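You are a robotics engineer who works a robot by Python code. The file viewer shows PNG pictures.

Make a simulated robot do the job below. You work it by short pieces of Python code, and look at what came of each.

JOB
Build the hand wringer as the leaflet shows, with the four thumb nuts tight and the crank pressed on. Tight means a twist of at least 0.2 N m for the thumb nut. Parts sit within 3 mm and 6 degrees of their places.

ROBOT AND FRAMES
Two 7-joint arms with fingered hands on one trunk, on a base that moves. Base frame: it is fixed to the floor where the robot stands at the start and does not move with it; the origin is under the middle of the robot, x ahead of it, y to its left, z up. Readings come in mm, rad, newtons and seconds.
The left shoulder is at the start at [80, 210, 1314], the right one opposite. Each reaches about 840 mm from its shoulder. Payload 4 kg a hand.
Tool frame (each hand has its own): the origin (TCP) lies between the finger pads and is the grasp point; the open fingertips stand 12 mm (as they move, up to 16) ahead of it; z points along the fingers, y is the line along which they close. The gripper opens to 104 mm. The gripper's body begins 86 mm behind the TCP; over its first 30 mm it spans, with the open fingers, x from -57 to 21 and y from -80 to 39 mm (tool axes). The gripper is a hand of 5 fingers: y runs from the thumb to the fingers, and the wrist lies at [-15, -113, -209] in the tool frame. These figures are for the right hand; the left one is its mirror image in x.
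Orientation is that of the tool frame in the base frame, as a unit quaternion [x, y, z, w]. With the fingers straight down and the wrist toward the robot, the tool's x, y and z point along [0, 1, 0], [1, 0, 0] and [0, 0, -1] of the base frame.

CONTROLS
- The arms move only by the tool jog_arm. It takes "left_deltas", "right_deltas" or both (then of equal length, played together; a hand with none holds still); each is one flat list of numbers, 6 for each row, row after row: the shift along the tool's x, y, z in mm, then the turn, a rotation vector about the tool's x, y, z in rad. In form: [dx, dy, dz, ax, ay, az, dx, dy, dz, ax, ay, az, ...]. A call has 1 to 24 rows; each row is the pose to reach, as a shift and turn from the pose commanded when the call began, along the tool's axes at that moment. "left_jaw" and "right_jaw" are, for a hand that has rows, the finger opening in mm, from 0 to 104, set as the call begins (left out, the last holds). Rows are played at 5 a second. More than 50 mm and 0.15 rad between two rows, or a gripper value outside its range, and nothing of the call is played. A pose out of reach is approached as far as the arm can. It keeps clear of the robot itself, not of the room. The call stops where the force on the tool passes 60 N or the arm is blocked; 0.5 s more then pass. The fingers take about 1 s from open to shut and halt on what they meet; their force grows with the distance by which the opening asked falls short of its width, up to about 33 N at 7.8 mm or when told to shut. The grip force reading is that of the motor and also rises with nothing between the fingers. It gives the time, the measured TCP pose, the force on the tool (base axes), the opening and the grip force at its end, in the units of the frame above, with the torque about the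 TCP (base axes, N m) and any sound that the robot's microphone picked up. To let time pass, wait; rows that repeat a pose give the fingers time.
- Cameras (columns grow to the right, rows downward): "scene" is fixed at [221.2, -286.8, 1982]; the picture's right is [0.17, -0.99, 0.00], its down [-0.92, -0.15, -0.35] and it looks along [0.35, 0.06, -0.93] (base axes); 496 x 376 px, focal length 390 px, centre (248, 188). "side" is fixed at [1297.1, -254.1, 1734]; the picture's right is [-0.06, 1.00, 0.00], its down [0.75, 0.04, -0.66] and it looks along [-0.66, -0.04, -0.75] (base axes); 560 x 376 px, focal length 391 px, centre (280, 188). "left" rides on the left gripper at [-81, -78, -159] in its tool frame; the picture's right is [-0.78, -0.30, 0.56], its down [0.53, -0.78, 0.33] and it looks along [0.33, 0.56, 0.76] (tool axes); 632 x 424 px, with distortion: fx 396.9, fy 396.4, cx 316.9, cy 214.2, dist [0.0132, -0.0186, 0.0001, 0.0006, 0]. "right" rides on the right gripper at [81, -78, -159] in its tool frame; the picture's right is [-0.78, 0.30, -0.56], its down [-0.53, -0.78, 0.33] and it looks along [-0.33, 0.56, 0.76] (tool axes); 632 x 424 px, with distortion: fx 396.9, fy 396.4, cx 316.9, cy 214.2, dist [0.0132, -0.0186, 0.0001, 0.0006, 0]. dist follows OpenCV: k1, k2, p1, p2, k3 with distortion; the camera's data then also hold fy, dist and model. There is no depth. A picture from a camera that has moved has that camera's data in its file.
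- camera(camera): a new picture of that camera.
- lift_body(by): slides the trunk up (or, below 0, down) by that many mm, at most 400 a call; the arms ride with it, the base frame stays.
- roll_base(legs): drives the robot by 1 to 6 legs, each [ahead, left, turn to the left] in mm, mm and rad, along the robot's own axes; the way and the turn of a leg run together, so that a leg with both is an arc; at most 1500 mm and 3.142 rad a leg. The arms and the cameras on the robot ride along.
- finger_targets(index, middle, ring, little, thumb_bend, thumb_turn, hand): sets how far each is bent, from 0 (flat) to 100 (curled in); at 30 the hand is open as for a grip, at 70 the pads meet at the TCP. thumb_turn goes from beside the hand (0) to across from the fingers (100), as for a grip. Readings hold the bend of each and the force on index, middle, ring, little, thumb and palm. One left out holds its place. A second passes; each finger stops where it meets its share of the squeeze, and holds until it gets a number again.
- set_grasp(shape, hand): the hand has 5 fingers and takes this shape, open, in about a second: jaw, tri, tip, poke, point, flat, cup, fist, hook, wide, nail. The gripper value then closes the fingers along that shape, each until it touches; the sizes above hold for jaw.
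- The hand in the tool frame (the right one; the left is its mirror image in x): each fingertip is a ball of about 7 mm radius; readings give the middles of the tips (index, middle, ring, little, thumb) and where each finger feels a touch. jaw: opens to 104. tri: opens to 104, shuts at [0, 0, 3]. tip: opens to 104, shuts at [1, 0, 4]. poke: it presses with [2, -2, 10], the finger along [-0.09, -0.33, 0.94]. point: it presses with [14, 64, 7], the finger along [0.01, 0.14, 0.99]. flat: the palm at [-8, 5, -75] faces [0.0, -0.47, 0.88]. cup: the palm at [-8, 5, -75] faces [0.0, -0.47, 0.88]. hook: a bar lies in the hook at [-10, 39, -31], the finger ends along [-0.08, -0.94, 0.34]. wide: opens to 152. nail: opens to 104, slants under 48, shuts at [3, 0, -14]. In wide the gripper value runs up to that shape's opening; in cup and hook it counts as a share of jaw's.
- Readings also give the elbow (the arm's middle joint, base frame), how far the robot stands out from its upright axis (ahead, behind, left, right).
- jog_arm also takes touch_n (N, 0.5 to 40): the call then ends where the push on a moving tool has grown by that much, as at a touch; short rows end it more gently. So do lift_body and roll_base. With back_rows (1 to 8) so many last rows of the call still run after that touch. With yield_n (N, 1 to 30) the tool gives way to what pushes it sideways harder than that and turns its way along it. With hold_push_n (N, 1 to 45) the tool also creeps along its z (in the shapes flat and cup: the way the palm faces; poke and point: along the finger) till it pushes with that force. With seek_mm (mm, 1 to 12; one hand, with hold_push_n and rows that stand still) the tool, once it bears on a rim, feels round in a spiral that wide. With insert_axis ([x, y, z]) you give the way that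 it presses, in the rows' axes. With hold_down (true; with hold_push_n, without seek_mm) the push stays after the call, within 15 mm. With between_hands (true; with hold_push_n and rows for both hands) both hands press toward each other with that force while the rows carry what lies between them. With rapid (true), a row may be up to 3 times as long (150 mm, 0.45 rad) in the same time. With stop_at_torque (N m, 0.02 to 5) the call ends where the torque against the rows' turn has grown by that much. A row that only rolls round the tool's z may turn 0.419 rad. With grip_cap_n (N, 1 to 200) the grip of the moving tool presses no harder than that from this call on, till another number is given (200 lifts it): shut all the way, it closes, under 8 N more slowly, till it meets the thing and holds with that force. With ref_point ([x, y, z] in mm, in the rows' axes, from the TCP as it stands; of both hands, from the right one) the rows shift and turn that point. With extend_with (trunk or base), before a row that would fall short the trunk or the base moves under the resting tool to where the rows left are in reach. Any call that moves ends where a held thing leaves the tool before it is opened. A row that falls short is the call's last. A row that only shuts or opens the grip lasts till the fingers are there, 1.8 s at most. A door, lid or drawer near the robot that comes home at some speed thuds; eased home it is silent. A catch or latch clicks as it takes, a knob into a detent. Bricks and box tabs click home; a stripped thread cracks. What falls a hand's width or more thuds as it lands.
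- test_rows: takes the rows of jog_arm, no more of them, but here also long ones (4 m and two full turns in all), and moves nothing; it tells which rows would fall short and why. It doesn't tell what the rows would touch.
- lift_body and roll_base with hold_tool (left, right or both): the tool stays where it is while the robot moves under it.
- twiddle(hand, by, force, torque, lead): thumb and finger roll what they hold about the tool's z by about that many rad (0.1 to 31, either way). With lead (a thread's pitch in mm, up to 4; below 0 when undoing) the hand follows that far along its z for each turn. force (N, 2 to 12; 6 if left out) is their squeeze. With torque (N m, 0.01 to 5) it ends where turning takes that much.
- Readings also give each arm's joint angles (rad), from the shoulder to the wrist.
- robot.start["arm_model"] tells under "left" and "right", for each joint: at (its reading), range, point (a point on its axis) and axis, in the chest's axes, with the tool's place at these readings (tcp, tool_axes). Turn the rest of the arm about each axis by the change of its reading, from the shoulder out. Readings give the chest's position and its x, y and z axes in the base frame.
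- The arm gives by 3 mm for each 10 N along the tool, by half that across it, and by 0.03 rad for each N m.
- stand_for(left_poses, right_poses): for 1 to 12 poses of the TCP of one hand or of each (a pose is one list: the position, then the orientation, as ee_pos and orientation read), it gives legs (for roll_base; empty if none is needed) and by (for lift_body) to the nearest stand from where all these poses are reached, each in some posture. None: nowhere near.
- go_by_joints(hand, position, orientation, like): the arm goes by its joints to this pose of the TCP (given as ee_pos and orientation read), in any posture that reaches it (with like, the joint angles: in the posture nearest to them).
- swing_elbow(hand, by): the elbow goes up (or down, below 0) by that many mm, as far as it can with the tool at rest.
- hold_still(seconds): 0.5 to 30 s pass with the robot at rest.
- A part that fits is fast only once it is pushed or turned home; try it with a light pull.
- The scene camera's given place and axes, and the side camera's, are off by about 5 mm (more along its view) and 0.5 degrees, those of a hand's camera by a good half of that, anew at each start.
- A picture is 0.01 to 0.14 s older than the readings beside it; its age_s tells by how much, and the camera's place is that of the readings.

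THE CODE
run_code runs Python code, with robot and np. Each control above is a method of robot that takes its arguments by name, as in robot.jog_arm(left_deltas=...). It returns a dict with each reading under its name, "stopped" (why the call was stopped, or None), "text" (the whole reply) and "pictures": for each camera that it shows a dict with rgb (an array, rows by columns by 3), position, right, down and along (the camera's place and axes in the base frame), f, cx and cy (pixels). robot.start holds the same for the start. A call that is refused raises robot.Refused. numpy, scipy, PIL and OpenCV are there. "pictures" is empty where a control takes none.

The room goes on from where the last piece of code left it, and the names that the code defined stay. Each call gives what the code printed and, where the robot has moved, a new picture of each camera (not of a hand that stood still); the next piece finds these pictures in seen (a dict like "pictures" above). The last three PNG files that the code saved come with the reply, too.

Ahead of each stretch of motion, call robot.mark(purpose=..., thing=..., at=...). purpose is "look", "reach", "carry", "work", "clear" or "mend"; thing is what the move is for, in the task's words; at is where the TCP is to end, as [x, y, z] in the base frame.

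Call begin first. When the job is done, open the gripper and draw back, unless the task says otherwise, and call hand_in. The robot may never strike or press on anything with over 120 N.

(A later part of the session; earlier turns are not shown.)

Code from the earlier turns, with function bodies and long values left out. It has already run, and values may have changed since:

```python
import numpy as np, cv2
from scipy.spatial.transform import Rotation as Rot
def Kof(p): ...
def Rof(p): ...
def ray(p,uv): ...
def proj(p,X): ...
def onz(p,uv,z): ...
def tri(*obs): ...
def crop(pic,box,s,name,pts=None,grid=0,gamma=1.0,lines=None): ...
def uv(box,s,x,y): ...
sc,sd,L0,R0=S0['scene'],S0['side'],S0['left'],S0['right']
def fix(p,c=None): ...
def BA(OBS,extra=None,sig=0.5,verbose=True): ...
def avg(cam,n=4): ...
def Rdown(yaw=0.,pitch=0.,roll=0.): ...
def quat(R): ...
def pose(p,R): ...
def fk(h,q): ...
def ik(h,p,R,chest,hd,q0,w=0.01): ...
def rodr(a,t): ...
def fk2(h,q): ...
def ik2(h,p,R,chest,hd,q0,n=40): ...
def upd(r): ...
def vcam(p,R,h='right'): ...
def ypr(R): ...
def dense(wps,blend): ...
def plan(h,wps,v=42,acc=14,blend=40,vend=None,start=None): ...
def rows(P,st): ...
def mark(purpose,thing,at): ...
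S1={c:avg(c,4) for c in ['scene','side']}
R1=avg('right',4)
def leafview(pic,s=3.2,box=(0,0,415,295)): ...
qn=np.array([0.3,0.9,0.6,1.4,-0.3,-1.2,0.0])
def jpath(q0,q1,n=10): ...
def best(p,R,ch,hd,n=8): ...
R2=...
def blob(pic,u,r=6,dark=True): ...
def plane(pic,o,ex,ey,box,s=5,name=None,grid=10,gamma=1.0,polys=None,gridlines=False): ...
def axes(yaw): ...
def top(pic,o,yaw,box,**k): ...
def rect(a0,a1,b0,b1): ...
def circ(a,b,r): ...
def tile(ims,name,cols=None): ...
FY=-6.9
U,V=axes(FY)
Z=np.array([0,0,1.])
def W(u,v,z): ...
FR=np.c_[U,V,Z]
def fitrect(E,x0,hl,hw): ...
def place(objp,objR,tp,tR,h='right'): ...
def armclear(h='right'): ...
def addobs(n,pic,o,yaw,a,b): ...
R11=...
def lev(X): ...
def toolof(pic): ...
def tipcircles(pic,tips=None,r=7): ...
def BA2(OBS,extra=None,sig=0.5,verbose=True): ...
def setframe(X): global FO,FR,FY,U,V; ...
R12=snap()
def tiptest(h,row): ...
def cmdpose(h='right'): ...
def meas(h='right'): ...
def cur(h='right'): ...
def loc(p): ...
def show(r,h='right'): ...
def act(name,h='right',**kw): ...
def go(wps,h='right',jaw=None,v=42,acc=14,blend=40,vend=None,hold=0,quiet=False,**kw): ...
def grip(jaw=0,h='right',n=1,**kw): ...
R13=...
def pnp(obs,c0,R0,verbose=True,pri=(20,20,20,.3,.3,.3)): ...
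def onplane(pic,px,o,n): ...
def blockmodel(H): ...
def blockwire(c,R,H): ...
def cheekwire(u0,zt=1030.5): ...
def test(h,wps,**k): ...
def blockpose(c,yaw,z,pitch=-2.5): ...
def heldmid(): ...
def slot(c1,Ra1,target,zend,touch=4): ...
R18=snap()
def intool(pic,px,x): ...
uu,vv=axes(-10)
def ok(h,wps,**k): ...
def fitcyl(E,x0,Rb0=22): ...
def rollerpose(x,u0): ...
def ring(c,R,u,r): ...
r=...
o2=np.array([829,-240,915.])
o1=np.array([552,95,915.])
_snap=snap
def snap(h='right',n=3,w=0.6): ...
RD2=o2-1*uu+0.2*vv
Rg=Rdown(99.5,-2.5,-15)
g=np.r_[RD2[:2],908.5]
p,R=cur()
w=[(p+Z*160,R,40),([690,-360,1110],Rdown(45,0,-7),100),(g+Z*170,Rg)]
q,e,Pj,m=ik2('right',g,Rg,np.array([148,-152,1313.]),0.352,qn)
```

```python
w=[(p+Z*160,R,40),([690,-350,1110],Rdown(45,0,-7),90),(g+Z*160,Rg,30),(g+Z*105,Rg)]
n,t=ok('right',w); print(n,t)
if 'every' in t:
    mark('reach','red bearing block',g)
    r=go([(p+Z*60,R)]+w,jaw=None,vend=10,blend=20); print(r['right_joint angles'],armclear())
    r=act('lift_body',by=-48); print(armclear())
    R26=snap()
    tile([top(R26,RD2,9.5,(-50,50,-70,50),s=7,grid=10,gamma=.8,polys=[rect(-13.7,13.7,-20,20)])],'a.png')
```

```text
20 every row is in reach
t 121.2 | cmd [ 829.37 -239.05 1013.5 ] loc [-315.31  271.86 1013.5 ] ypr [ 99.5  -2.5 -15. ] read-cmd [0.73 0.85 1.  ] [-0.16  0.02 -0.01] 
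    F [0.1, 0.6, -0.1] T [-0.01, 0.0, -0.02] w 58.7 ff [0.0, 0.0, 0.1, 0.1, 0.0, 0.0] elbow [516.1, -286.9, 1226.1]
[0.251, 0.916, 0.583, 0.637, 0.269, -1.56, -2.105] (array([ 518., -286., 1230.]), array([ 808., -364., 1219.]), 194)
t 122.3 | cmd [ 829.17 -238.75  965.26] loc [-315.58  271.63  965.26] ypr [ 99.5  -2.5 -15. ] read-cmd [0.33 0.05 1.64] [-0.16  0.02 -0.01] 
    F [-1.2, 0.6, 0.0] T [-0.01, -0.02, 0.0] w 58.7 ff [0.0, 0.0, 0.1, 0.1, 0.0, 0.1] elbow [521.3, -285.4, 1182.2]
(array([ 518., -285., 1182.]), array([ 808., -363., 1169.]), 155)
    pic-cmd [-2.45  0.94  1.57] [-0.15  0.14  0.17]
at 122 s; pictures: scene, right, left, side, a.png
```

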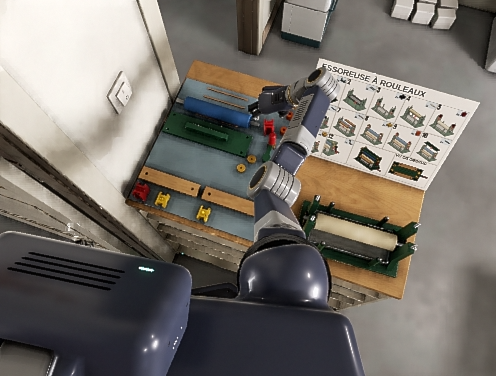

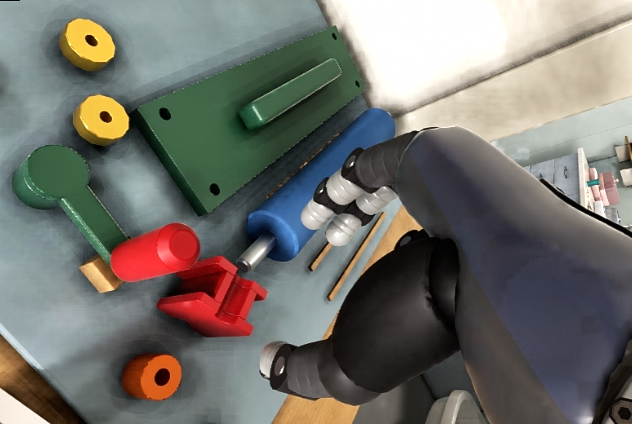

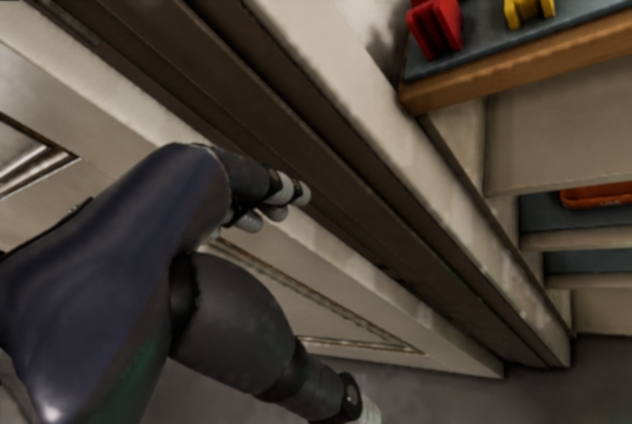

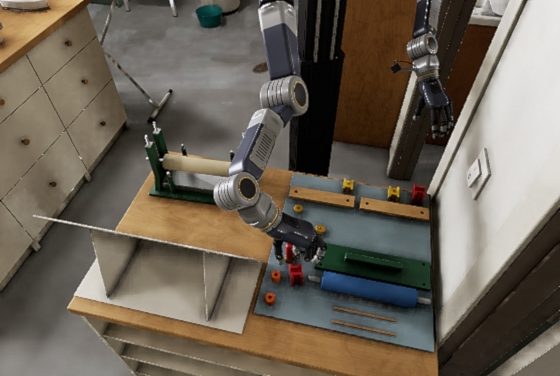

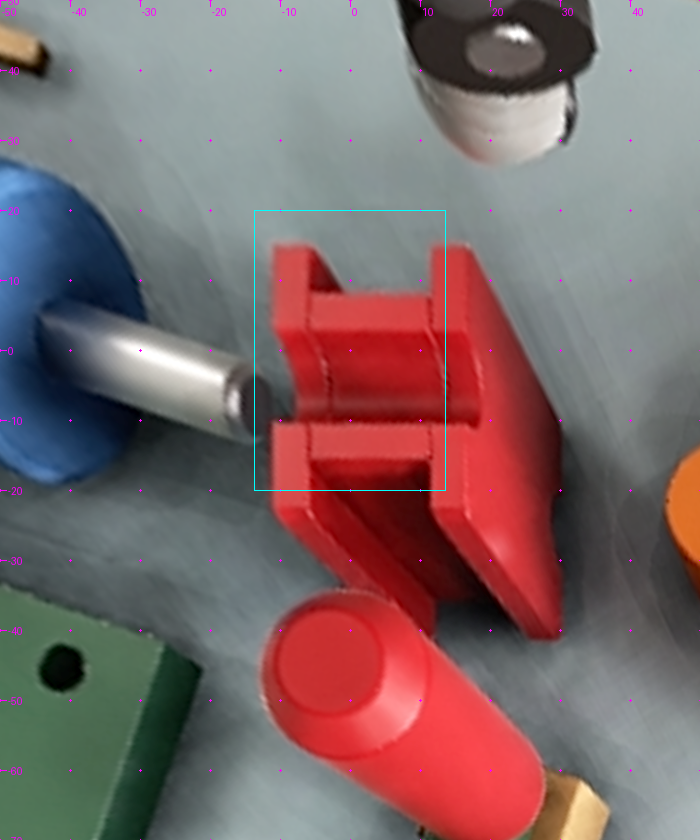

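```python
def off(pic): return toolof(pic)[0]-cur(pic['cam'])[0]
ua,va=axes(9.5)
g=RD2+2.0*ua-2.7*va-off(R26); g[2]=907.5
print(ok('right',[(g,Rg)]))
r=go([(g+Z*28,Rg)],v=10,acc=6,jaw=40,quiet=True)
r=go([(g,Rg)],v=7,acc=6,touch_n=4); print(armclear())
if not r['stopped']: r=grip(19)
R27=snap()
tile([top(R27,RD2,9.5,(-50,50,-70,50),s=7,grid=10,gamma=.8,polys=[rect(-11.7,15.7,-22.7,17.3)])],'a.png')
```

```text
(4, 'every row is in reach')
t 124.9 | cmd [ 828.51 -242.03  907.5 ] loc [-312.25  271.35  907.5 ] ypr [ 99.5  -2.5 -15. ] read-cmd [-0.01  0.13  0.5 ] [-0.17  0.13 -0.01] 
    F [0.0, -0.5, 0.6] T [0.02, 0.01, 0.03] w 39.6 ff [0.1, 0.1, 0.0, 0.1, 0.1, 0.1] elbow [526.4, -303.0, 1186.8]
(array([ 524., -303., 1186.]), array([ 808., -367., 1110.]), 137)
t 126.2 | cmd [ 828.51 -242.03  907.5 ] loc [-312.25  271.35  907.5 ] ypr [ 99.5  -2.5 -15. ] read-cmd [-0.01  0.23  0.4 ] [-0.17  0.13 -0.01] 
    F [0.0, -0.3, -0.1] T [0.0, -0.01, -0.01] w 21.3 ff [12.3, 12.8, 0.0, 0.0, 25.1, 0.0] elbow [523.8, -307.8, 1190.1]
    tips [[9.6, 17.3, 2.5], [-9.0, 17.1, 3.1], [-25.2, -7.1, -60.2], [-35.4, -7.6, -66.5], [0.7, -19.4, 2.9]] [63.0, 63.0, 98.0, 99.0, 60.0, 100.0]
    pic-cmd [-1.34  0.6   0.83] [-0.14  0.1   0.04]
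at 126 s; pictures: scene, right, side, a.png
```

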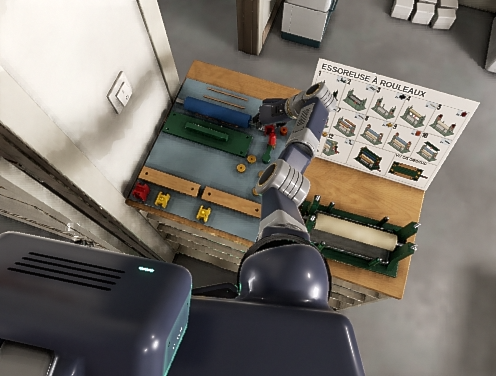

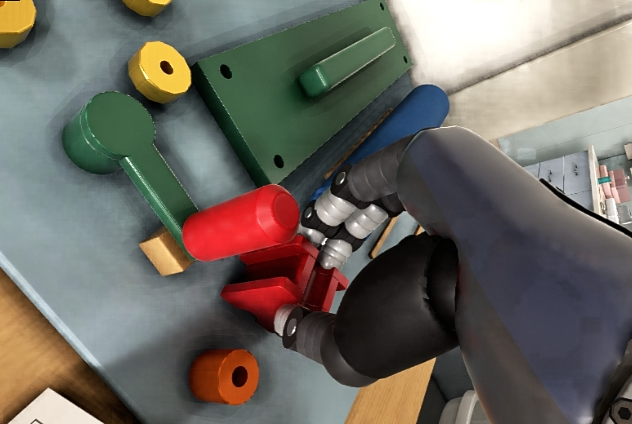

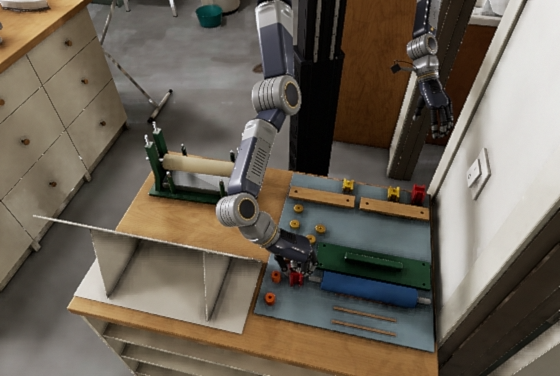

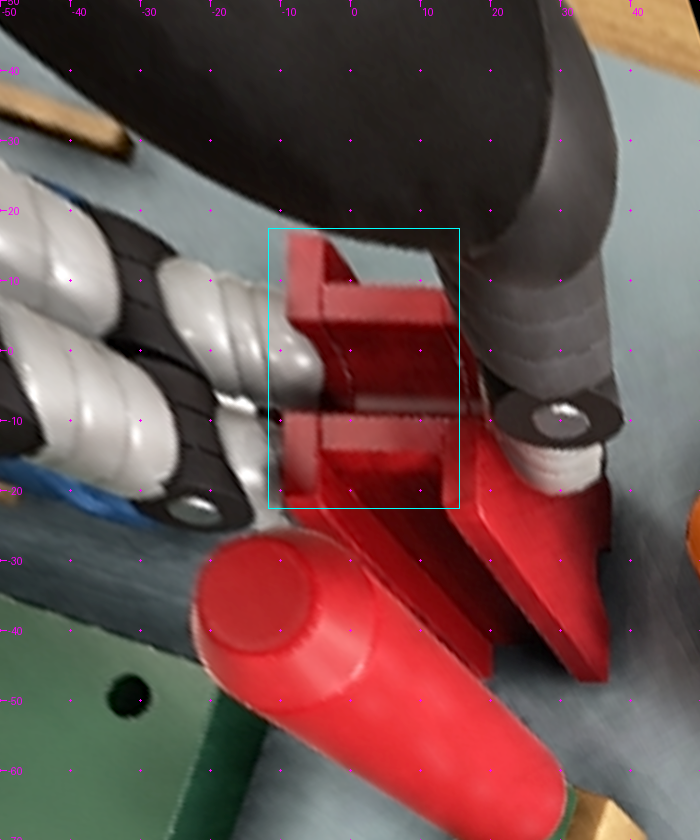

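```python
mark('carry','red bearing block',W(125,0,1003))
r=act('lift_body',by=48)
p,R=cur(); Rs=Rdown(FY+90,-2.5,-15)
for u0 in (125,-125):
    w=[(p+Z*165+[-25,0,0],R,60),(W(u0,0,1125),Rs,25),(W(u0,0,1077),Rs,0),(W(u0,0,1000),Rs)]
    print(u0,ok('right',w))
w=[(p+Z*165+[-25,0,0],R,60),([560,-270,1120],Rs,60),(W(125,0,1125),Rs,25),(W(125,0,1077),Rs,0),(W(125,0,1000),Rs)]
print(ok('right',w))
```

```text
t 127.4 | cmd [ 828.39 -242.16  955.52] loc [-312.1   271.24  955.52] ypr [ 99.5  -2.5 -15. ] read-cmd [ 0.21 -0.34 -0.12] [-0.16  0.13 -0.01] 
    F [-0.2, -0.1, -1.2] T [0.0, 0.01, 0.04] w 21.6 ff [8.2, 8.6, 0.0, 0.0, 16.6, 0.0] elbow [523.4, -302.6, 1226.8]
125 (21, 'right hand would fall short: row 15, 16, 17, 18, 19, 20, 21 (row 15: joint 1, 6 at its end (1 is at the shoulder); short by 11.0 mm and 0.0 rad; another posture of the arm reaches the last pose; with extend_with the robot looks for a place from which the rows are in reach)')
-125 (16, 'right hand would fall short: row 12, 13, 14, 15, 16 (row 12: joint 1, 6 at its end (1 is at the shoulder); short by 13.0 mm and 0.017 rad; another posture of the arm reaches the last pose; with extend_with the robot looks for a place from which the rows are in reach)')
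(23, 'right hand would fall short: row 13, 14, 15, 16, 17, 18, 19, 20, 21, 22, 23 (row 13: joint 1, 6 at its end (1 is at the shoulder); short by 38.0 mm and 0.0 rad; another posture of the arm reaches the last pose; with extend_with the robot looks for a place from which the rows are in reach)')
at 127 s; pictures: scene, right, left, side
```

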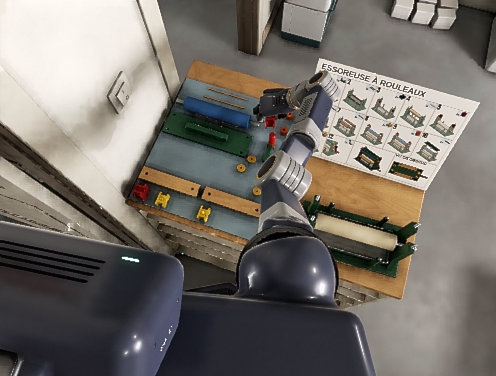

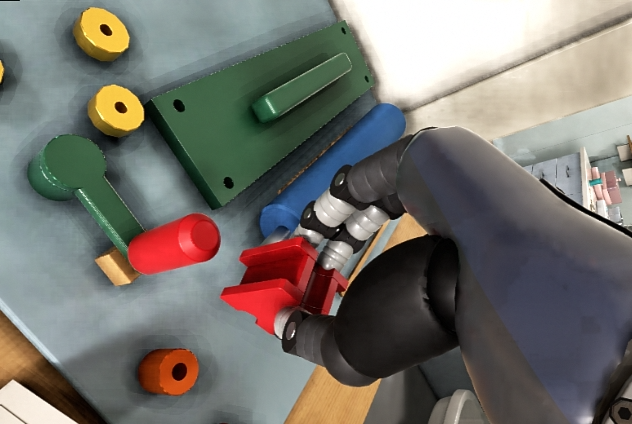

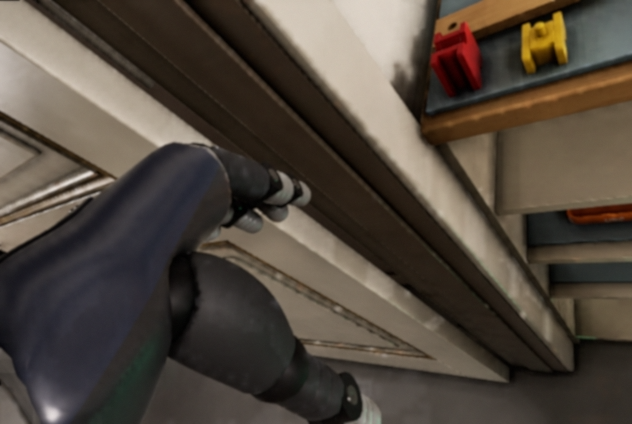

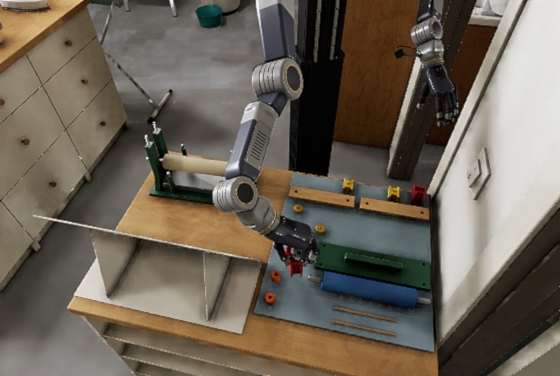

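```python
Rs=Rdown(FY-90,-2.5,-15)
w=[(p+Z*120+[-25,0,0],R,50),([690,-430,1125],Rdown(0,-2.5,-15),90),(W(125,0,1128),Rs,25),(W(125,0,1079),Rs)]
n,t=ok('right',w+[(W(125,0,1000),Rs)]); print(n,t)
if 'every' in t:
    r=go(w,vend=8); print(armclear(),r['right_joint angles'])
    R28=snap(n=4)
    crop(R28,(190,210,365,360),7,'a.png',gamma=.8,grid=10)
    crop(fix(R28),(100,190,365,400),5,'b.png',gamma=.6,lines=cheekwire(125))
```

```text
32 right hand would fall short: row 20, 21, 22, 23, 24 (row 20: joint 1, 6 at its end (1 is at the shoulder); short by 29.0 mm and 3.665 rad; another posture of the arm reaches the last pose; with extend_with the robot looks for a place from which the rows are in reach)
at 127 s; pictures: scene, side
```

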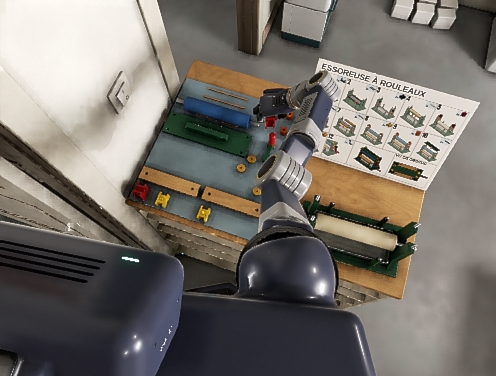

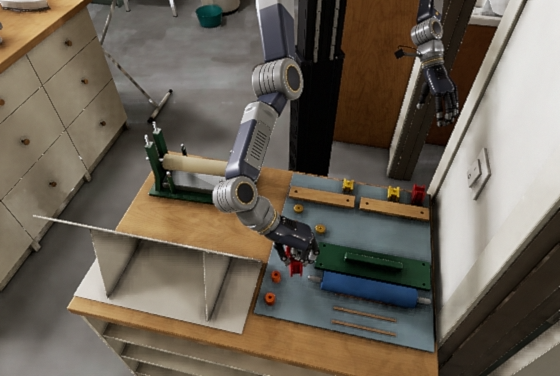

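```python
def rows(P,st):
    r=[]; last=np.zeros(3)
    for p,R in P:
        a=Rot.from_matrix(st[1].T@R).as_rotvec(); n=np.linalg.norm(a)
        if n>1e-6:
            b=a*(n-2*np.pi)/n
            if np.linalg.norm(b-last)<np.linalg.norm(a-last): a=b
        last=a; r+=list(st[1].T@(p-st[0]))+list(a)
    return [round(float(x),4) for x in r]
n,t=ok('right',w+[(W(125,0,1000),Rs)]); print(n,t)
if 'every' in t:
    r=go(w,vend=8); print(armclear(),r['right_joint angles'])
    R28=snap(n=4)
    crop(R28,(190,210,365,360),7,'a.png',gamma=.8,grid=10)
    crop(fix(R28),(100,190,365,400),5,'b.png',gamma=.6,lines=cheekwire(125))
```

```text
32 every row is in reach
t 129.4 | cmd [ 777.06 -286.85 1087.81] loc [-261.77  225.44 1087.81] ypr [ 76.3  -2.6 -15.3] read-cmd [ 1.34  0.25 -0.51] [ 0.    0.24 -0.28] 
    F [0.4, -0.2, 0.4] T [0.0, 0.02, 0.0] w 18.5 ff [0.0, 0.0, 0.0, 0.0, 0.0, 0.0] elbow [461.9, -261.0, 1179.7]
   > stopped in row 8 (right hand): the held thing left the tool; the commanded pose is now the measured one
(array([ 463., -260., 1182.]), array([ 709., -396., 1289.]), 179) [0.084, 0.688, 0.721, 1.353, 0.29, -1.745, -1.71]
    pic-cmd [-0.86  1.64 -0.18] [ 0.04  0.34 -0.14]
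at 129 s; pictures: scene, right, side, a.png, b.png
```

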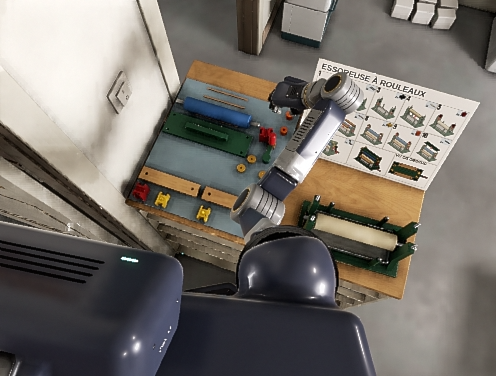

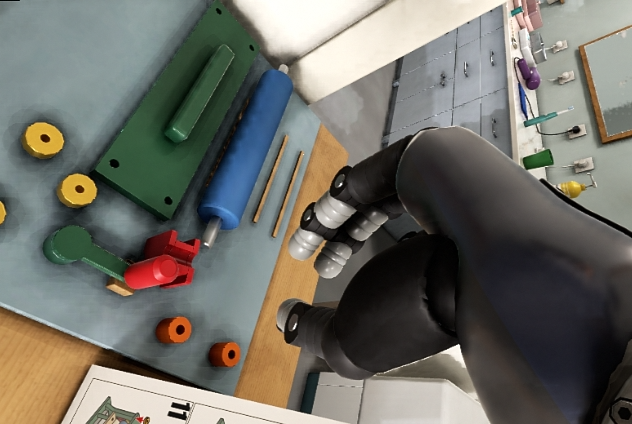

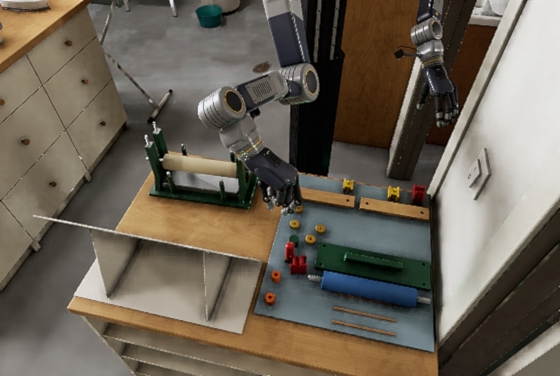

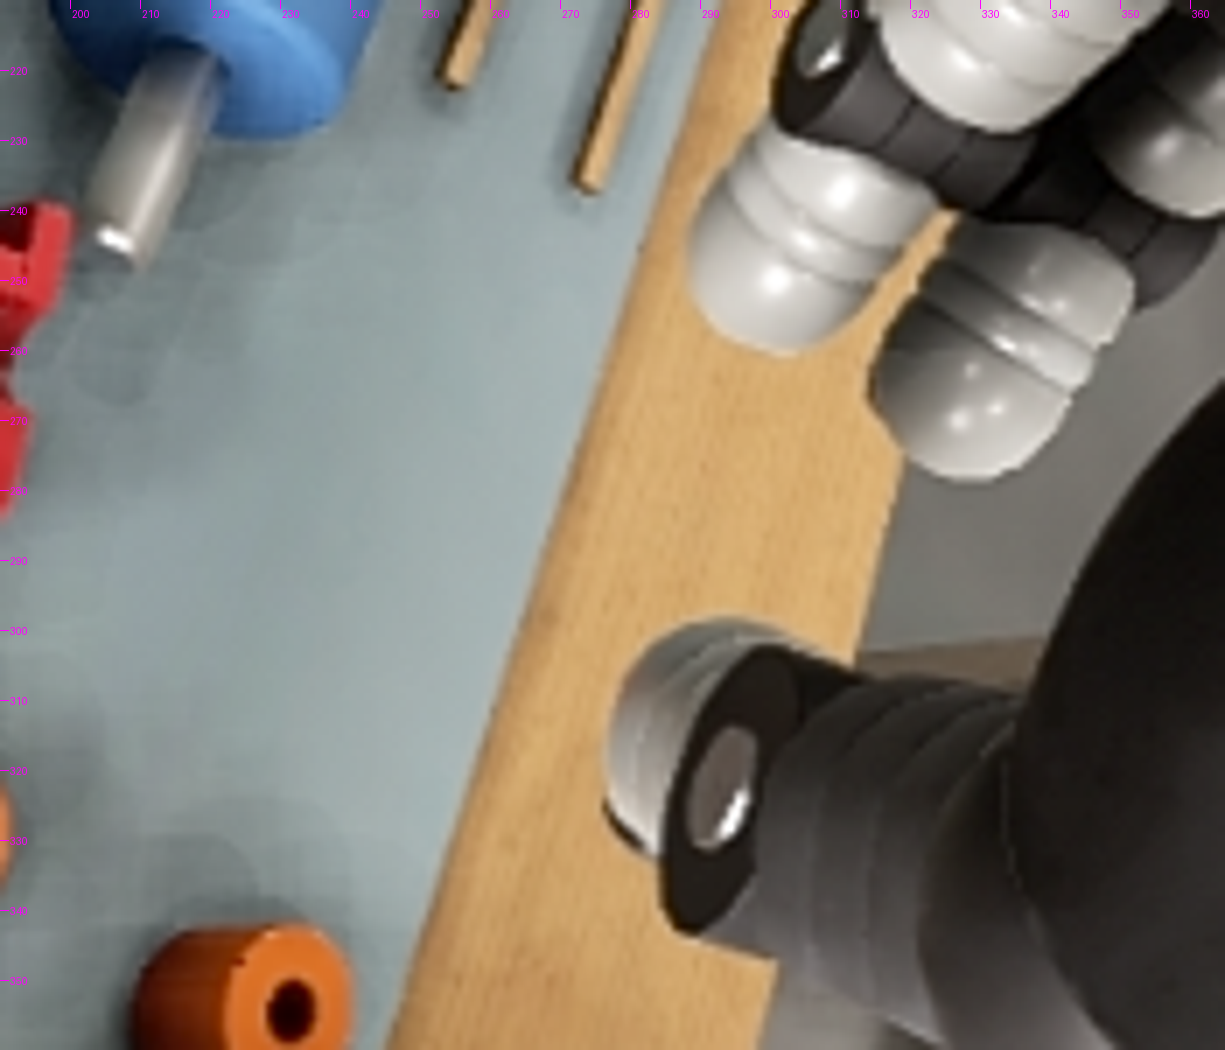

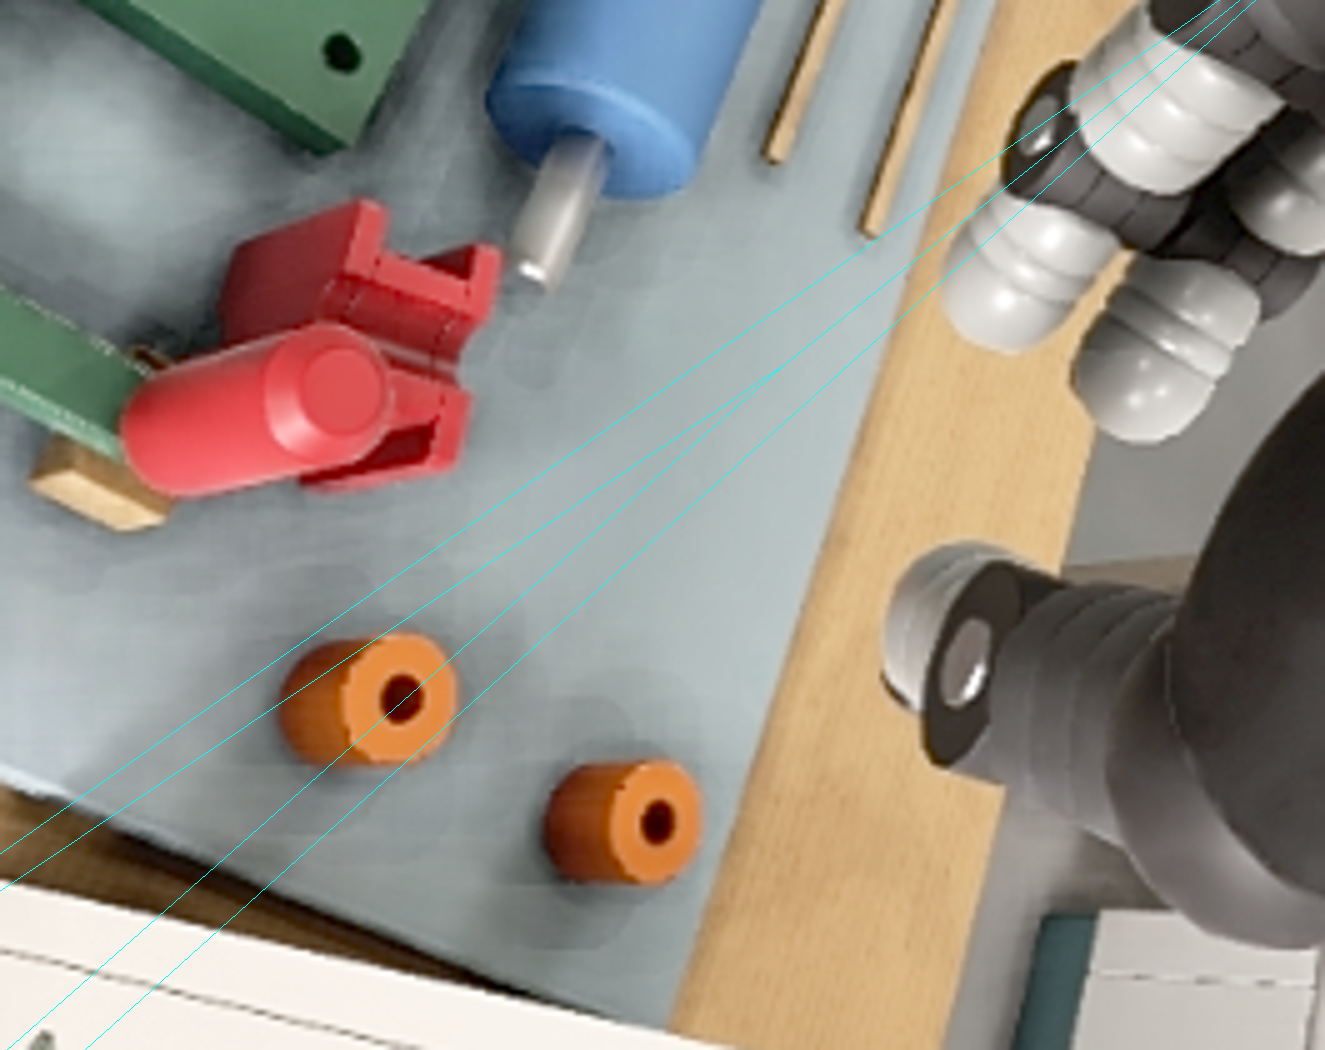

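```python
print(r['text'][-600:])
S28={c:avg(c,4) for c in('scene','side')}
o3=np.array([805,-235,913.7])
tile([top(p,o3,-10,(-70,70,-100,50),s=3.6,grid=10,gamma=.8) for p in (R28,S28['scene'],S28['side'])],'a.png',3)
tile([crop(S1['scene'],(240,100,300,170),8,None,gamma=.8),crop(S28['scene'],(240,100,300,170),8,None,gamma=.8),crop(S1['side'],(265,225,325,295),8,None,gamma=.8),crop(S28['side'],(265,225,325,295),8,None,gamma=.8)],'b.png',2)
tile([top(p,[760,-252,889],-10,(-60,60,-70,70),s=4,grid=10,gamma=.7) for p in (R26,R27,R28)],'c.png',3)
```

```text
3.6], [-25.1, -7.1, -57.5], [-35.5, -6.9, -64.1], [0.6, -17.4, 3.0]]
right_joint angles: [0.084, 0.688, 0.721, 1.353, 0.29, -1.745, -1.71]
right_elbow: [461.9, -261.0, 1179.7]
right joints allow a turn about the tool's z of: [4.538, -2.269]
trunk travel left (down, up): [-798.0, 42.0]
robot x, y, heading: [145.1, -148.5, 0.354]
stands out: [592.0, 270.0, 463.0, 484.0]
chest position: [149.8, -150.7, 1422.9]
chest axes: [[0.9388, 0.3445, -0.002], [-0.3445, 0.9388, 0.0], [0.0019, 0.0007, 1.0]]
stopped in row 8 (right hand): the held thing left the tool; the commanded pose is now the measured one
at 129 s; pictures: a.png, b.png, c.png
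```

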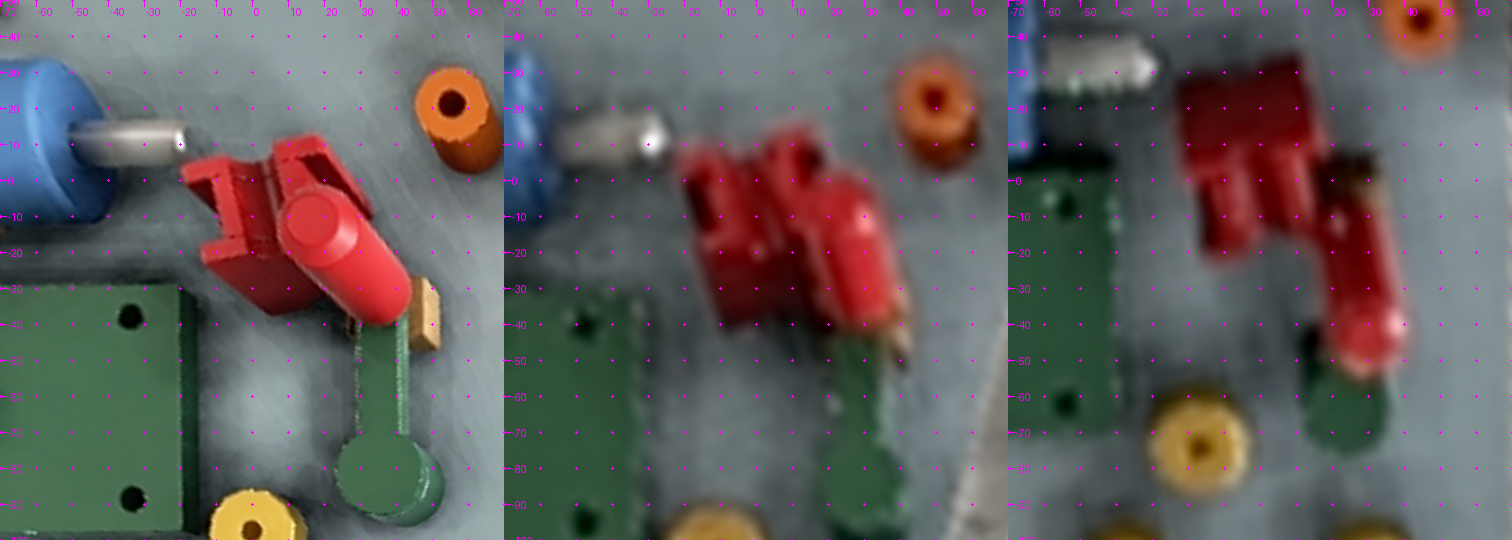

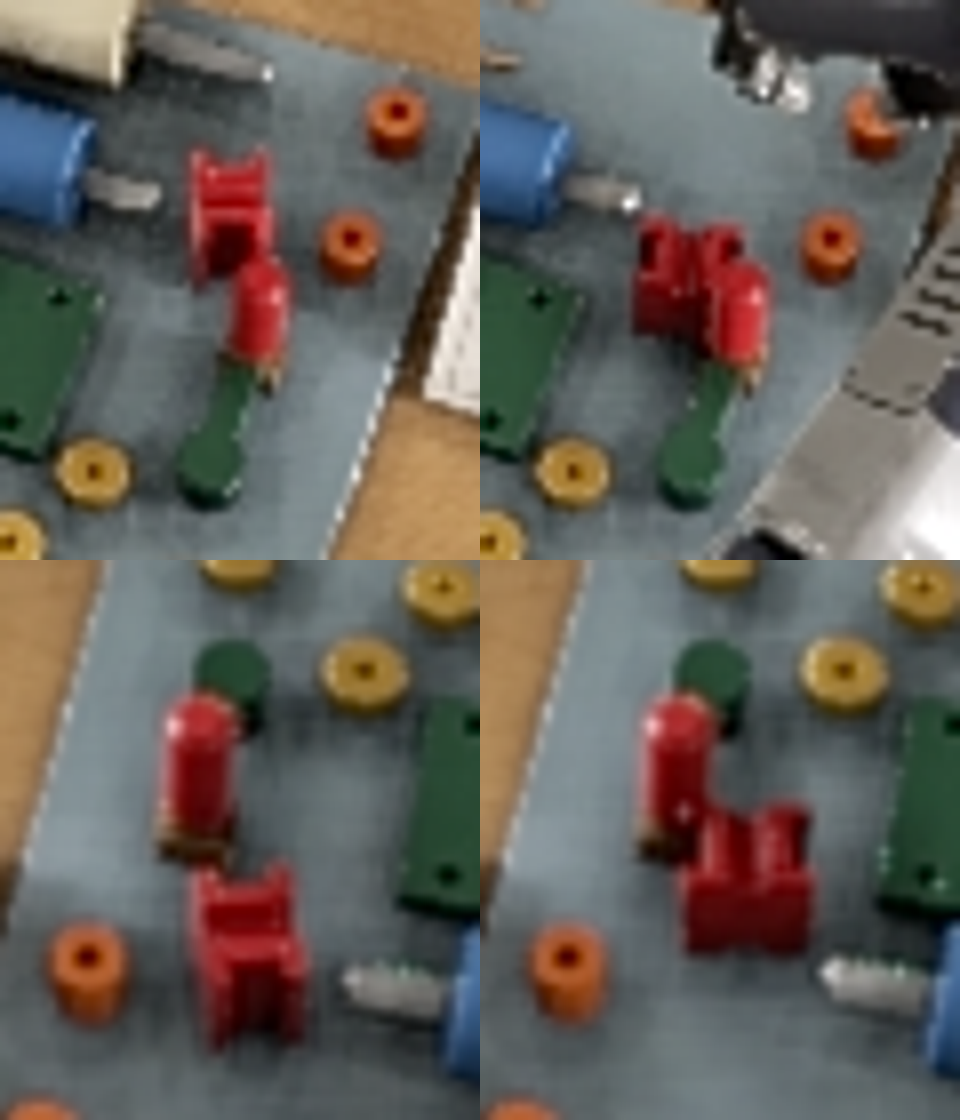

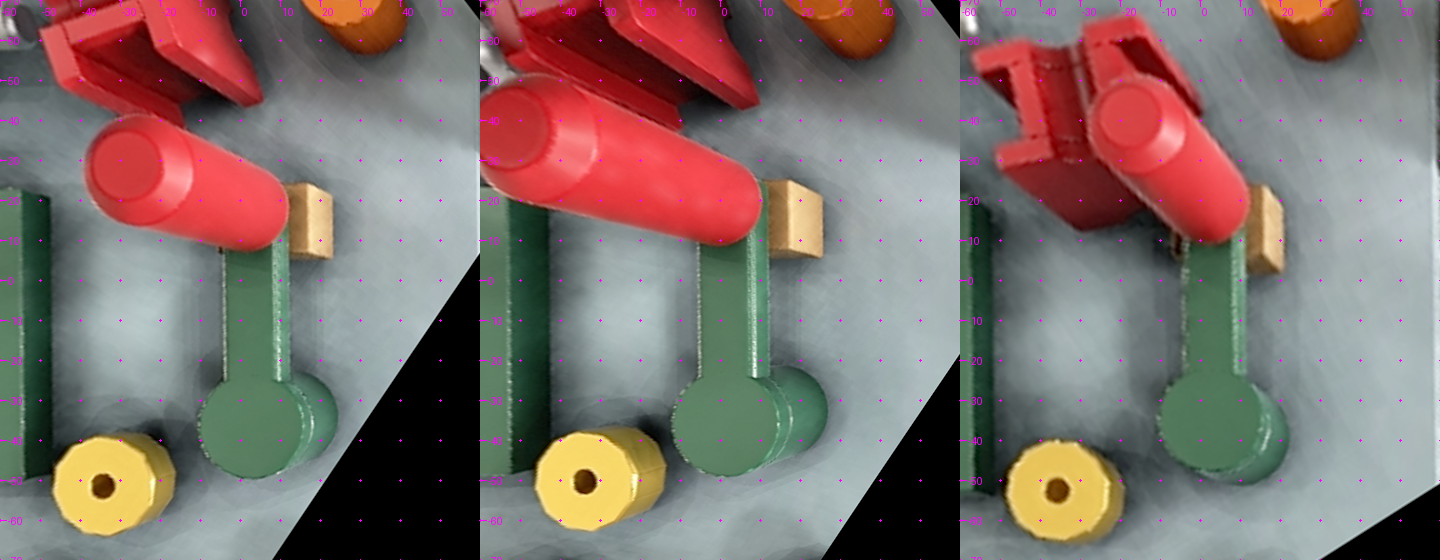

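```python
RD2=o3+1.2*uu-4*vv; ua,va=axes(3.5)
g=RD2-4*ua; g[2]=901; Rg=Rdown(3.5,-2)
w=[(g+Z*120,Rg,40),(g+Z*62,Rg)]
n,t=ok('right',w+[(g,Rg)]); print(n,t)
if 'every' in t:
    mark('mend','red bearing block',g)
    r=go(w,jaw=40,vend=8); print(armclear())
    R29=snap(n=4)
    tile([top(R29,RD2,3.5,(-50,50,-50,50),s=7,grid=10,gamma=.7,polys=[rect(-20,20,-13.7,13.7)]),top(R26,np.r_[827.6,-241.5,913.7],99.5,(-50,50,-50,50),s=7,grid=10,gamma=.7,polys=[rect(-20,20,-13.7,13.7)])],'a.png')
```

```text
14 every row is in reach
t 133.5 | cmd [ 800.61 -231.49  963.  ] loc [-319.48  242.41  963.  ] ypr [ 3.5 -2.   0. ] read-cmd [-0.21 -0.41  2.7 ] [-0.15  0.29  0.15] 
    F [-0.8, 0.8, 0.1] T [-0.02, -0.01, 0.02] w 38.4 ff [0.1, 0.1, 0.0, 0.1, 0.0, 0.0] elbow [385.1, -209.0, 1158.3]
(array([ 382., -208., 1160.]), array([ 679., -254., 1170.]), 194)
    pic-cmd [0.85 1.45 1.72] [0.13 0.12 0.21]
at 133 s; pictures: scene, right, side, a.png
```

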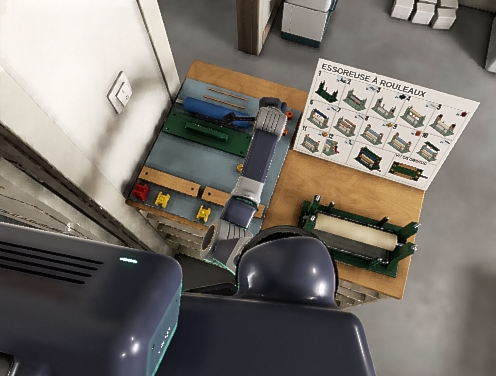

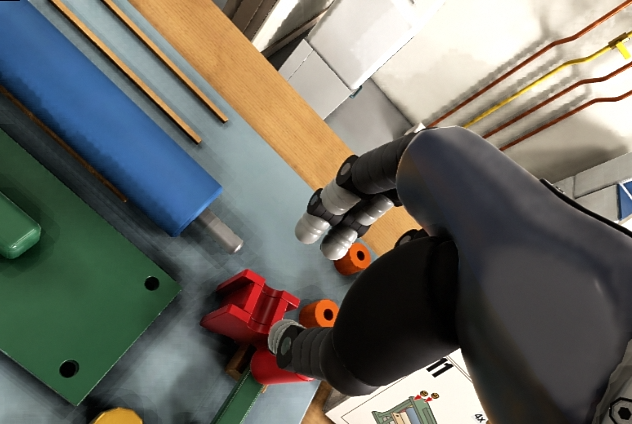

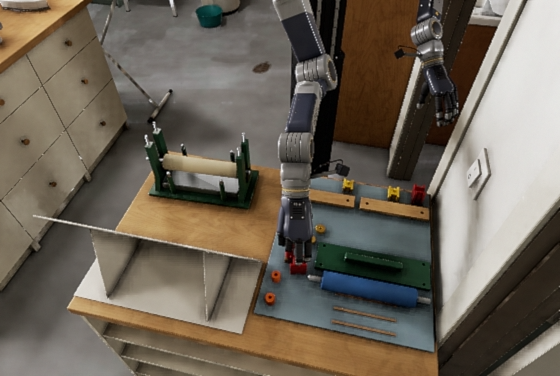

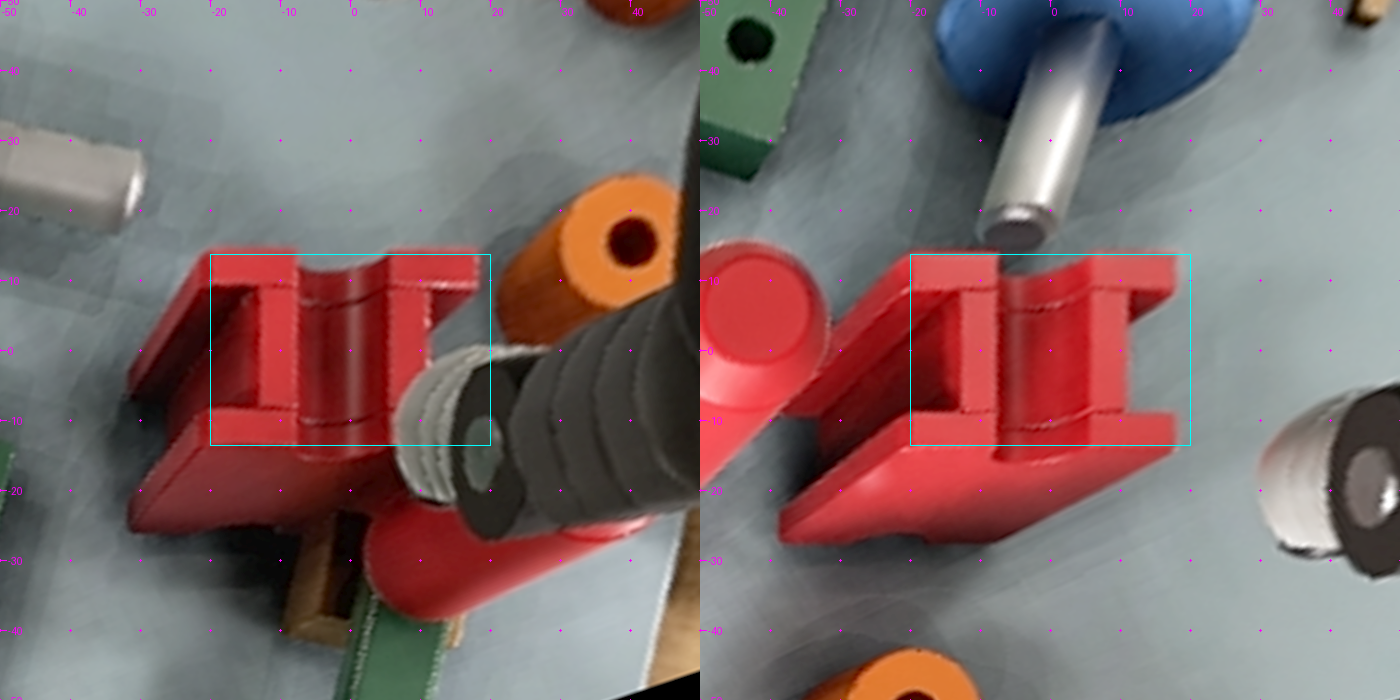

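```python
g=RD2-4.6*ua+0.3*va-off(R29); g[2]=899.0
r=go([(g+Z*30,Rg)],v=12,acc=8,quiet=True)
r=go([(g,Rg)],v=7,acc=6,touch_n=3)
if not r['stopped']:
    r=grip(19)
    mark('carry','red bearing block',W(125,0,1014))
    r=go([(g+Z*45-2*ua+3*va,Rg)],v=14,acc=6)
R30=snap()
crop(R30,(190,210,365,360),7,'a.png',gamma=.8,grid=10)
```

```text
t 136.4 | cmd [ 800.36 -231.75  899.  ] loc [-319.2  242.2  899. ] ypr [ 3.5 -2.   0. ] read-cmd [-0.46 -0.15 -0.1 ] [0.09 0.22 0.15] 
    F [-0.5, 0.6, 0.5] T [0.02, 0.01, -0.01] w 38.4 ff [0.0, 0.0, 0.0, 0.0, 0.0, 0.0] elbow [387.7, -219.6, 1159.4]
t 137.7 | cmd [ 800.36 -231.75  899.  ] loc [-319.2  242.2  899. ] ypr [ 3.5 -2.   0. ] read-cmd [ 0.04 -0.25 -0.2 ] [0.09 0.22 0.15] 
    F [1.0, 0.3, -0.1] T [-0.01, 0.02, 0.05] w 20.9 ff [12.2, 11.2, 0.0, 0.1, 22.7, 0.1] elbow [386.6, -216.8, 1158.3]
    tips [[8.2, 17.9, 3.5], [-9.0, 19.5, 4.0], [-25.2, -7.5, -59.3], [-36.4, -8.4, -66.3], [0.9, -18.9, 2.4]] [62.0, 61.0, 98.0, 99.0, 61.0, 100.0]
t 139.3 | cmd [ 803.23 -229.57  944.  ] loc [-321.7  244.8  944. ] ypr [ 3.5 -2.   0. ] read-cmd [ 0.77 -1.53  1.3 ] [0.09 0.22 0.15] 
    F [-0.1, 0.0, -0.9] T [0.02, -0.02, 0.03] w 21.8 ff [7.0, 6.2, 0.1, 0.0, 13.3, 0.1] elbow [385.0, -208.0, 1159.1]
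    pic-cmd [-1.16 -0.95  1.55] [0.02 0.13 0.09]
at 139 s; pictures: scene, right, side, a.png
```

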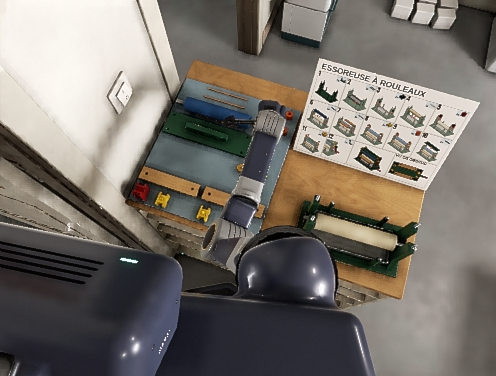

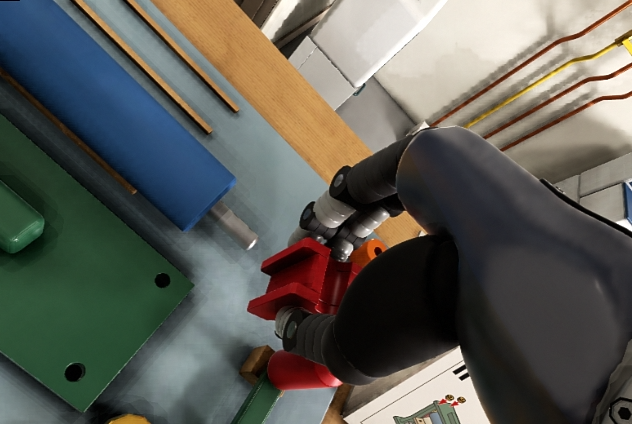

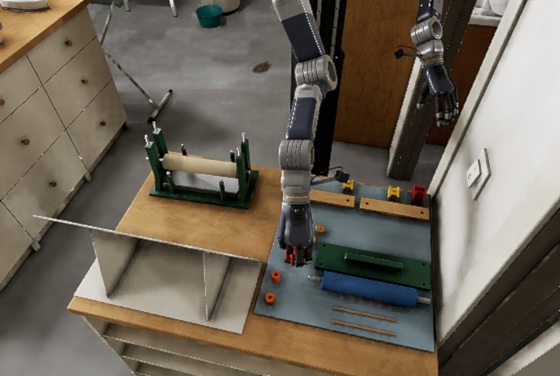

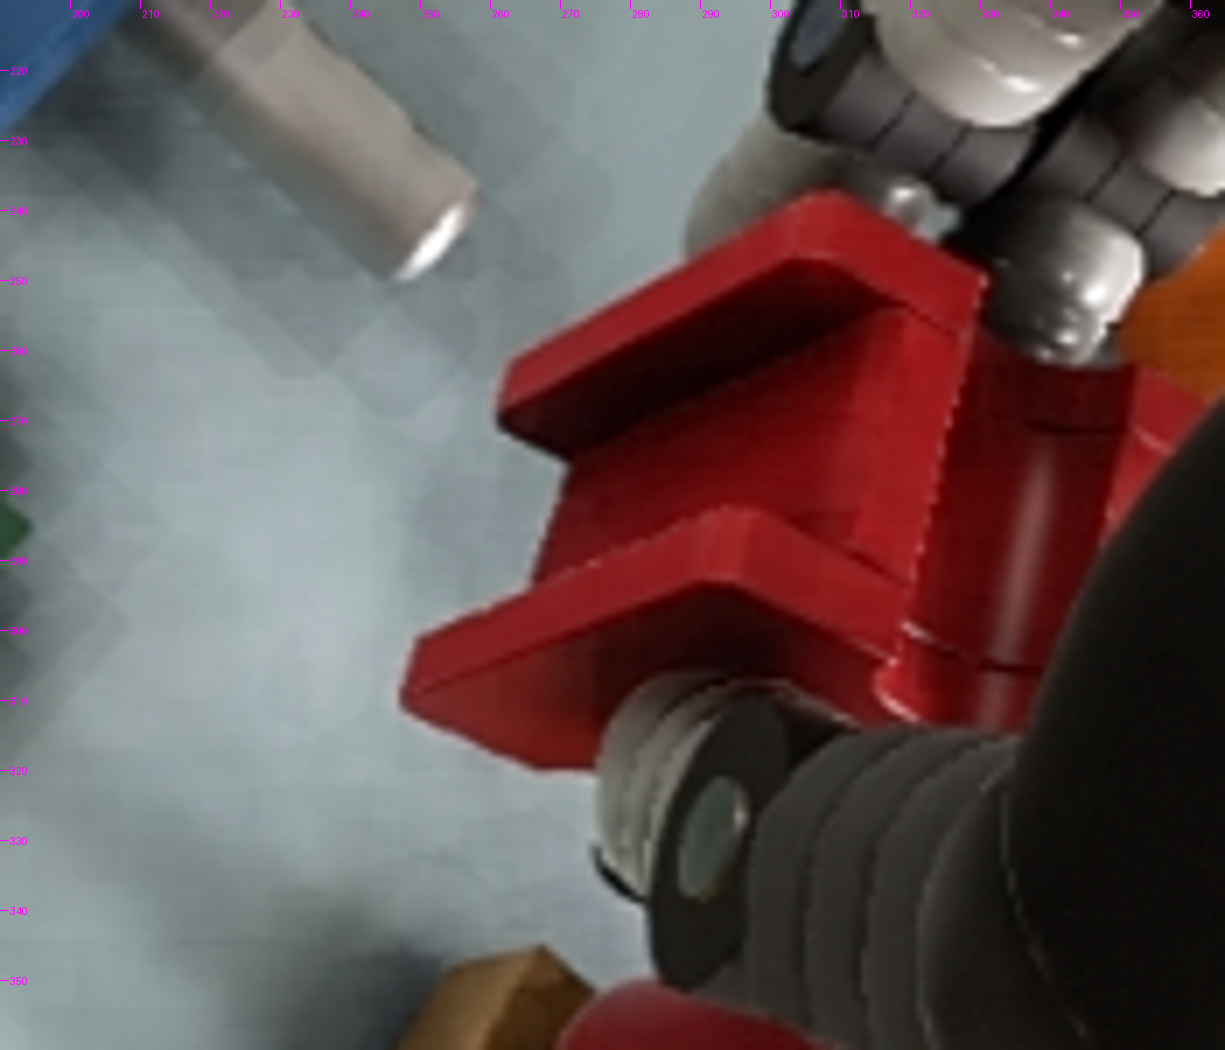

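```python
r=grip(8,n=2)
p,R=cur(); Rs=Rdown(FY-90,-2,0)
if r['right_finger forces'][4]>24:
    w=[(p+Z*110+[-25,0,0],R,50),([690,-430,1120],Rdown(-40,-2),90),(W(125,-4,1120),Rs,25),(W(125,-4,1070),Rs)]
    n,t=ok('right',w+[(W(125,-4,1010),Rs)]); print(n,t)
    if 'every' in t:
        r=go(w,v=36,acc=10,vend=8); print(armclear(),r['right_joint angles'])
        R31=snap(n=4)
        crop(R31,(190,210,365,360),7,'a.png',gamma=.8,grid=10)
        crop(fix(R31),(100,190,365,400),5,'b.png',gamma=.6,lines=cheekwire(125))
```

```text
t 140.1 | cmd [ 803.23 -229.57  944.  ] loc [-321.7  244.8  944. ] ypr [ 3.5 -2.   0. ] read-cmd [ 0.67 -1.13  1.3 ] [0.09 0.22 0.15] 
    F [0.7, 0.0, -0.1] T [0.01, 0.01, -0.02] w 18.0 ff [16.1, 16.2, 0.1, 0.1, 31.7, 0.0] elbow [384.8, -210.8, 1158.2]
    tips [[7.5, 16.3, 4.0], [-5.2, 18.3, 3.6], [-25.6, -4.7, -64.8], [-37.2, -5.3, -70.0], [-0.3, -18.6, 3.7]] [63.0, 61.0, 100.0, 100.0, 62.0, 100.0]
20 every row is in reach
t 144.8 | cmd [ 504.35 -644.42 1070.  ] loc [ 125.   -4. 1070.] ypr [-96.7  -2.    0. ] read-cmd [0.55 0.12 0.7 ] [ 0.05 -0.    0.12] 
    F [2.1, -1.0, 0.2] T [-0.02, 0.01, 0.04] w 18.4 ff [16.1, 16.9, 0.0, 0.0, 32.7, 0.0] elbow [431.2, -256.1, 1160.5]
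(array([ 429., -254., 1165.]), array([ 501., -523., 1278.]), 161) [0.026, 0.536, 1.419, 1.862, -0.829, -1.272, 0.41]
    pic-cmd [ 0.78 -0.61  2.18] [ 0.05 -0.08  0.28]
at 145 s; pictures: scene, right, side, a.png, b.png
```

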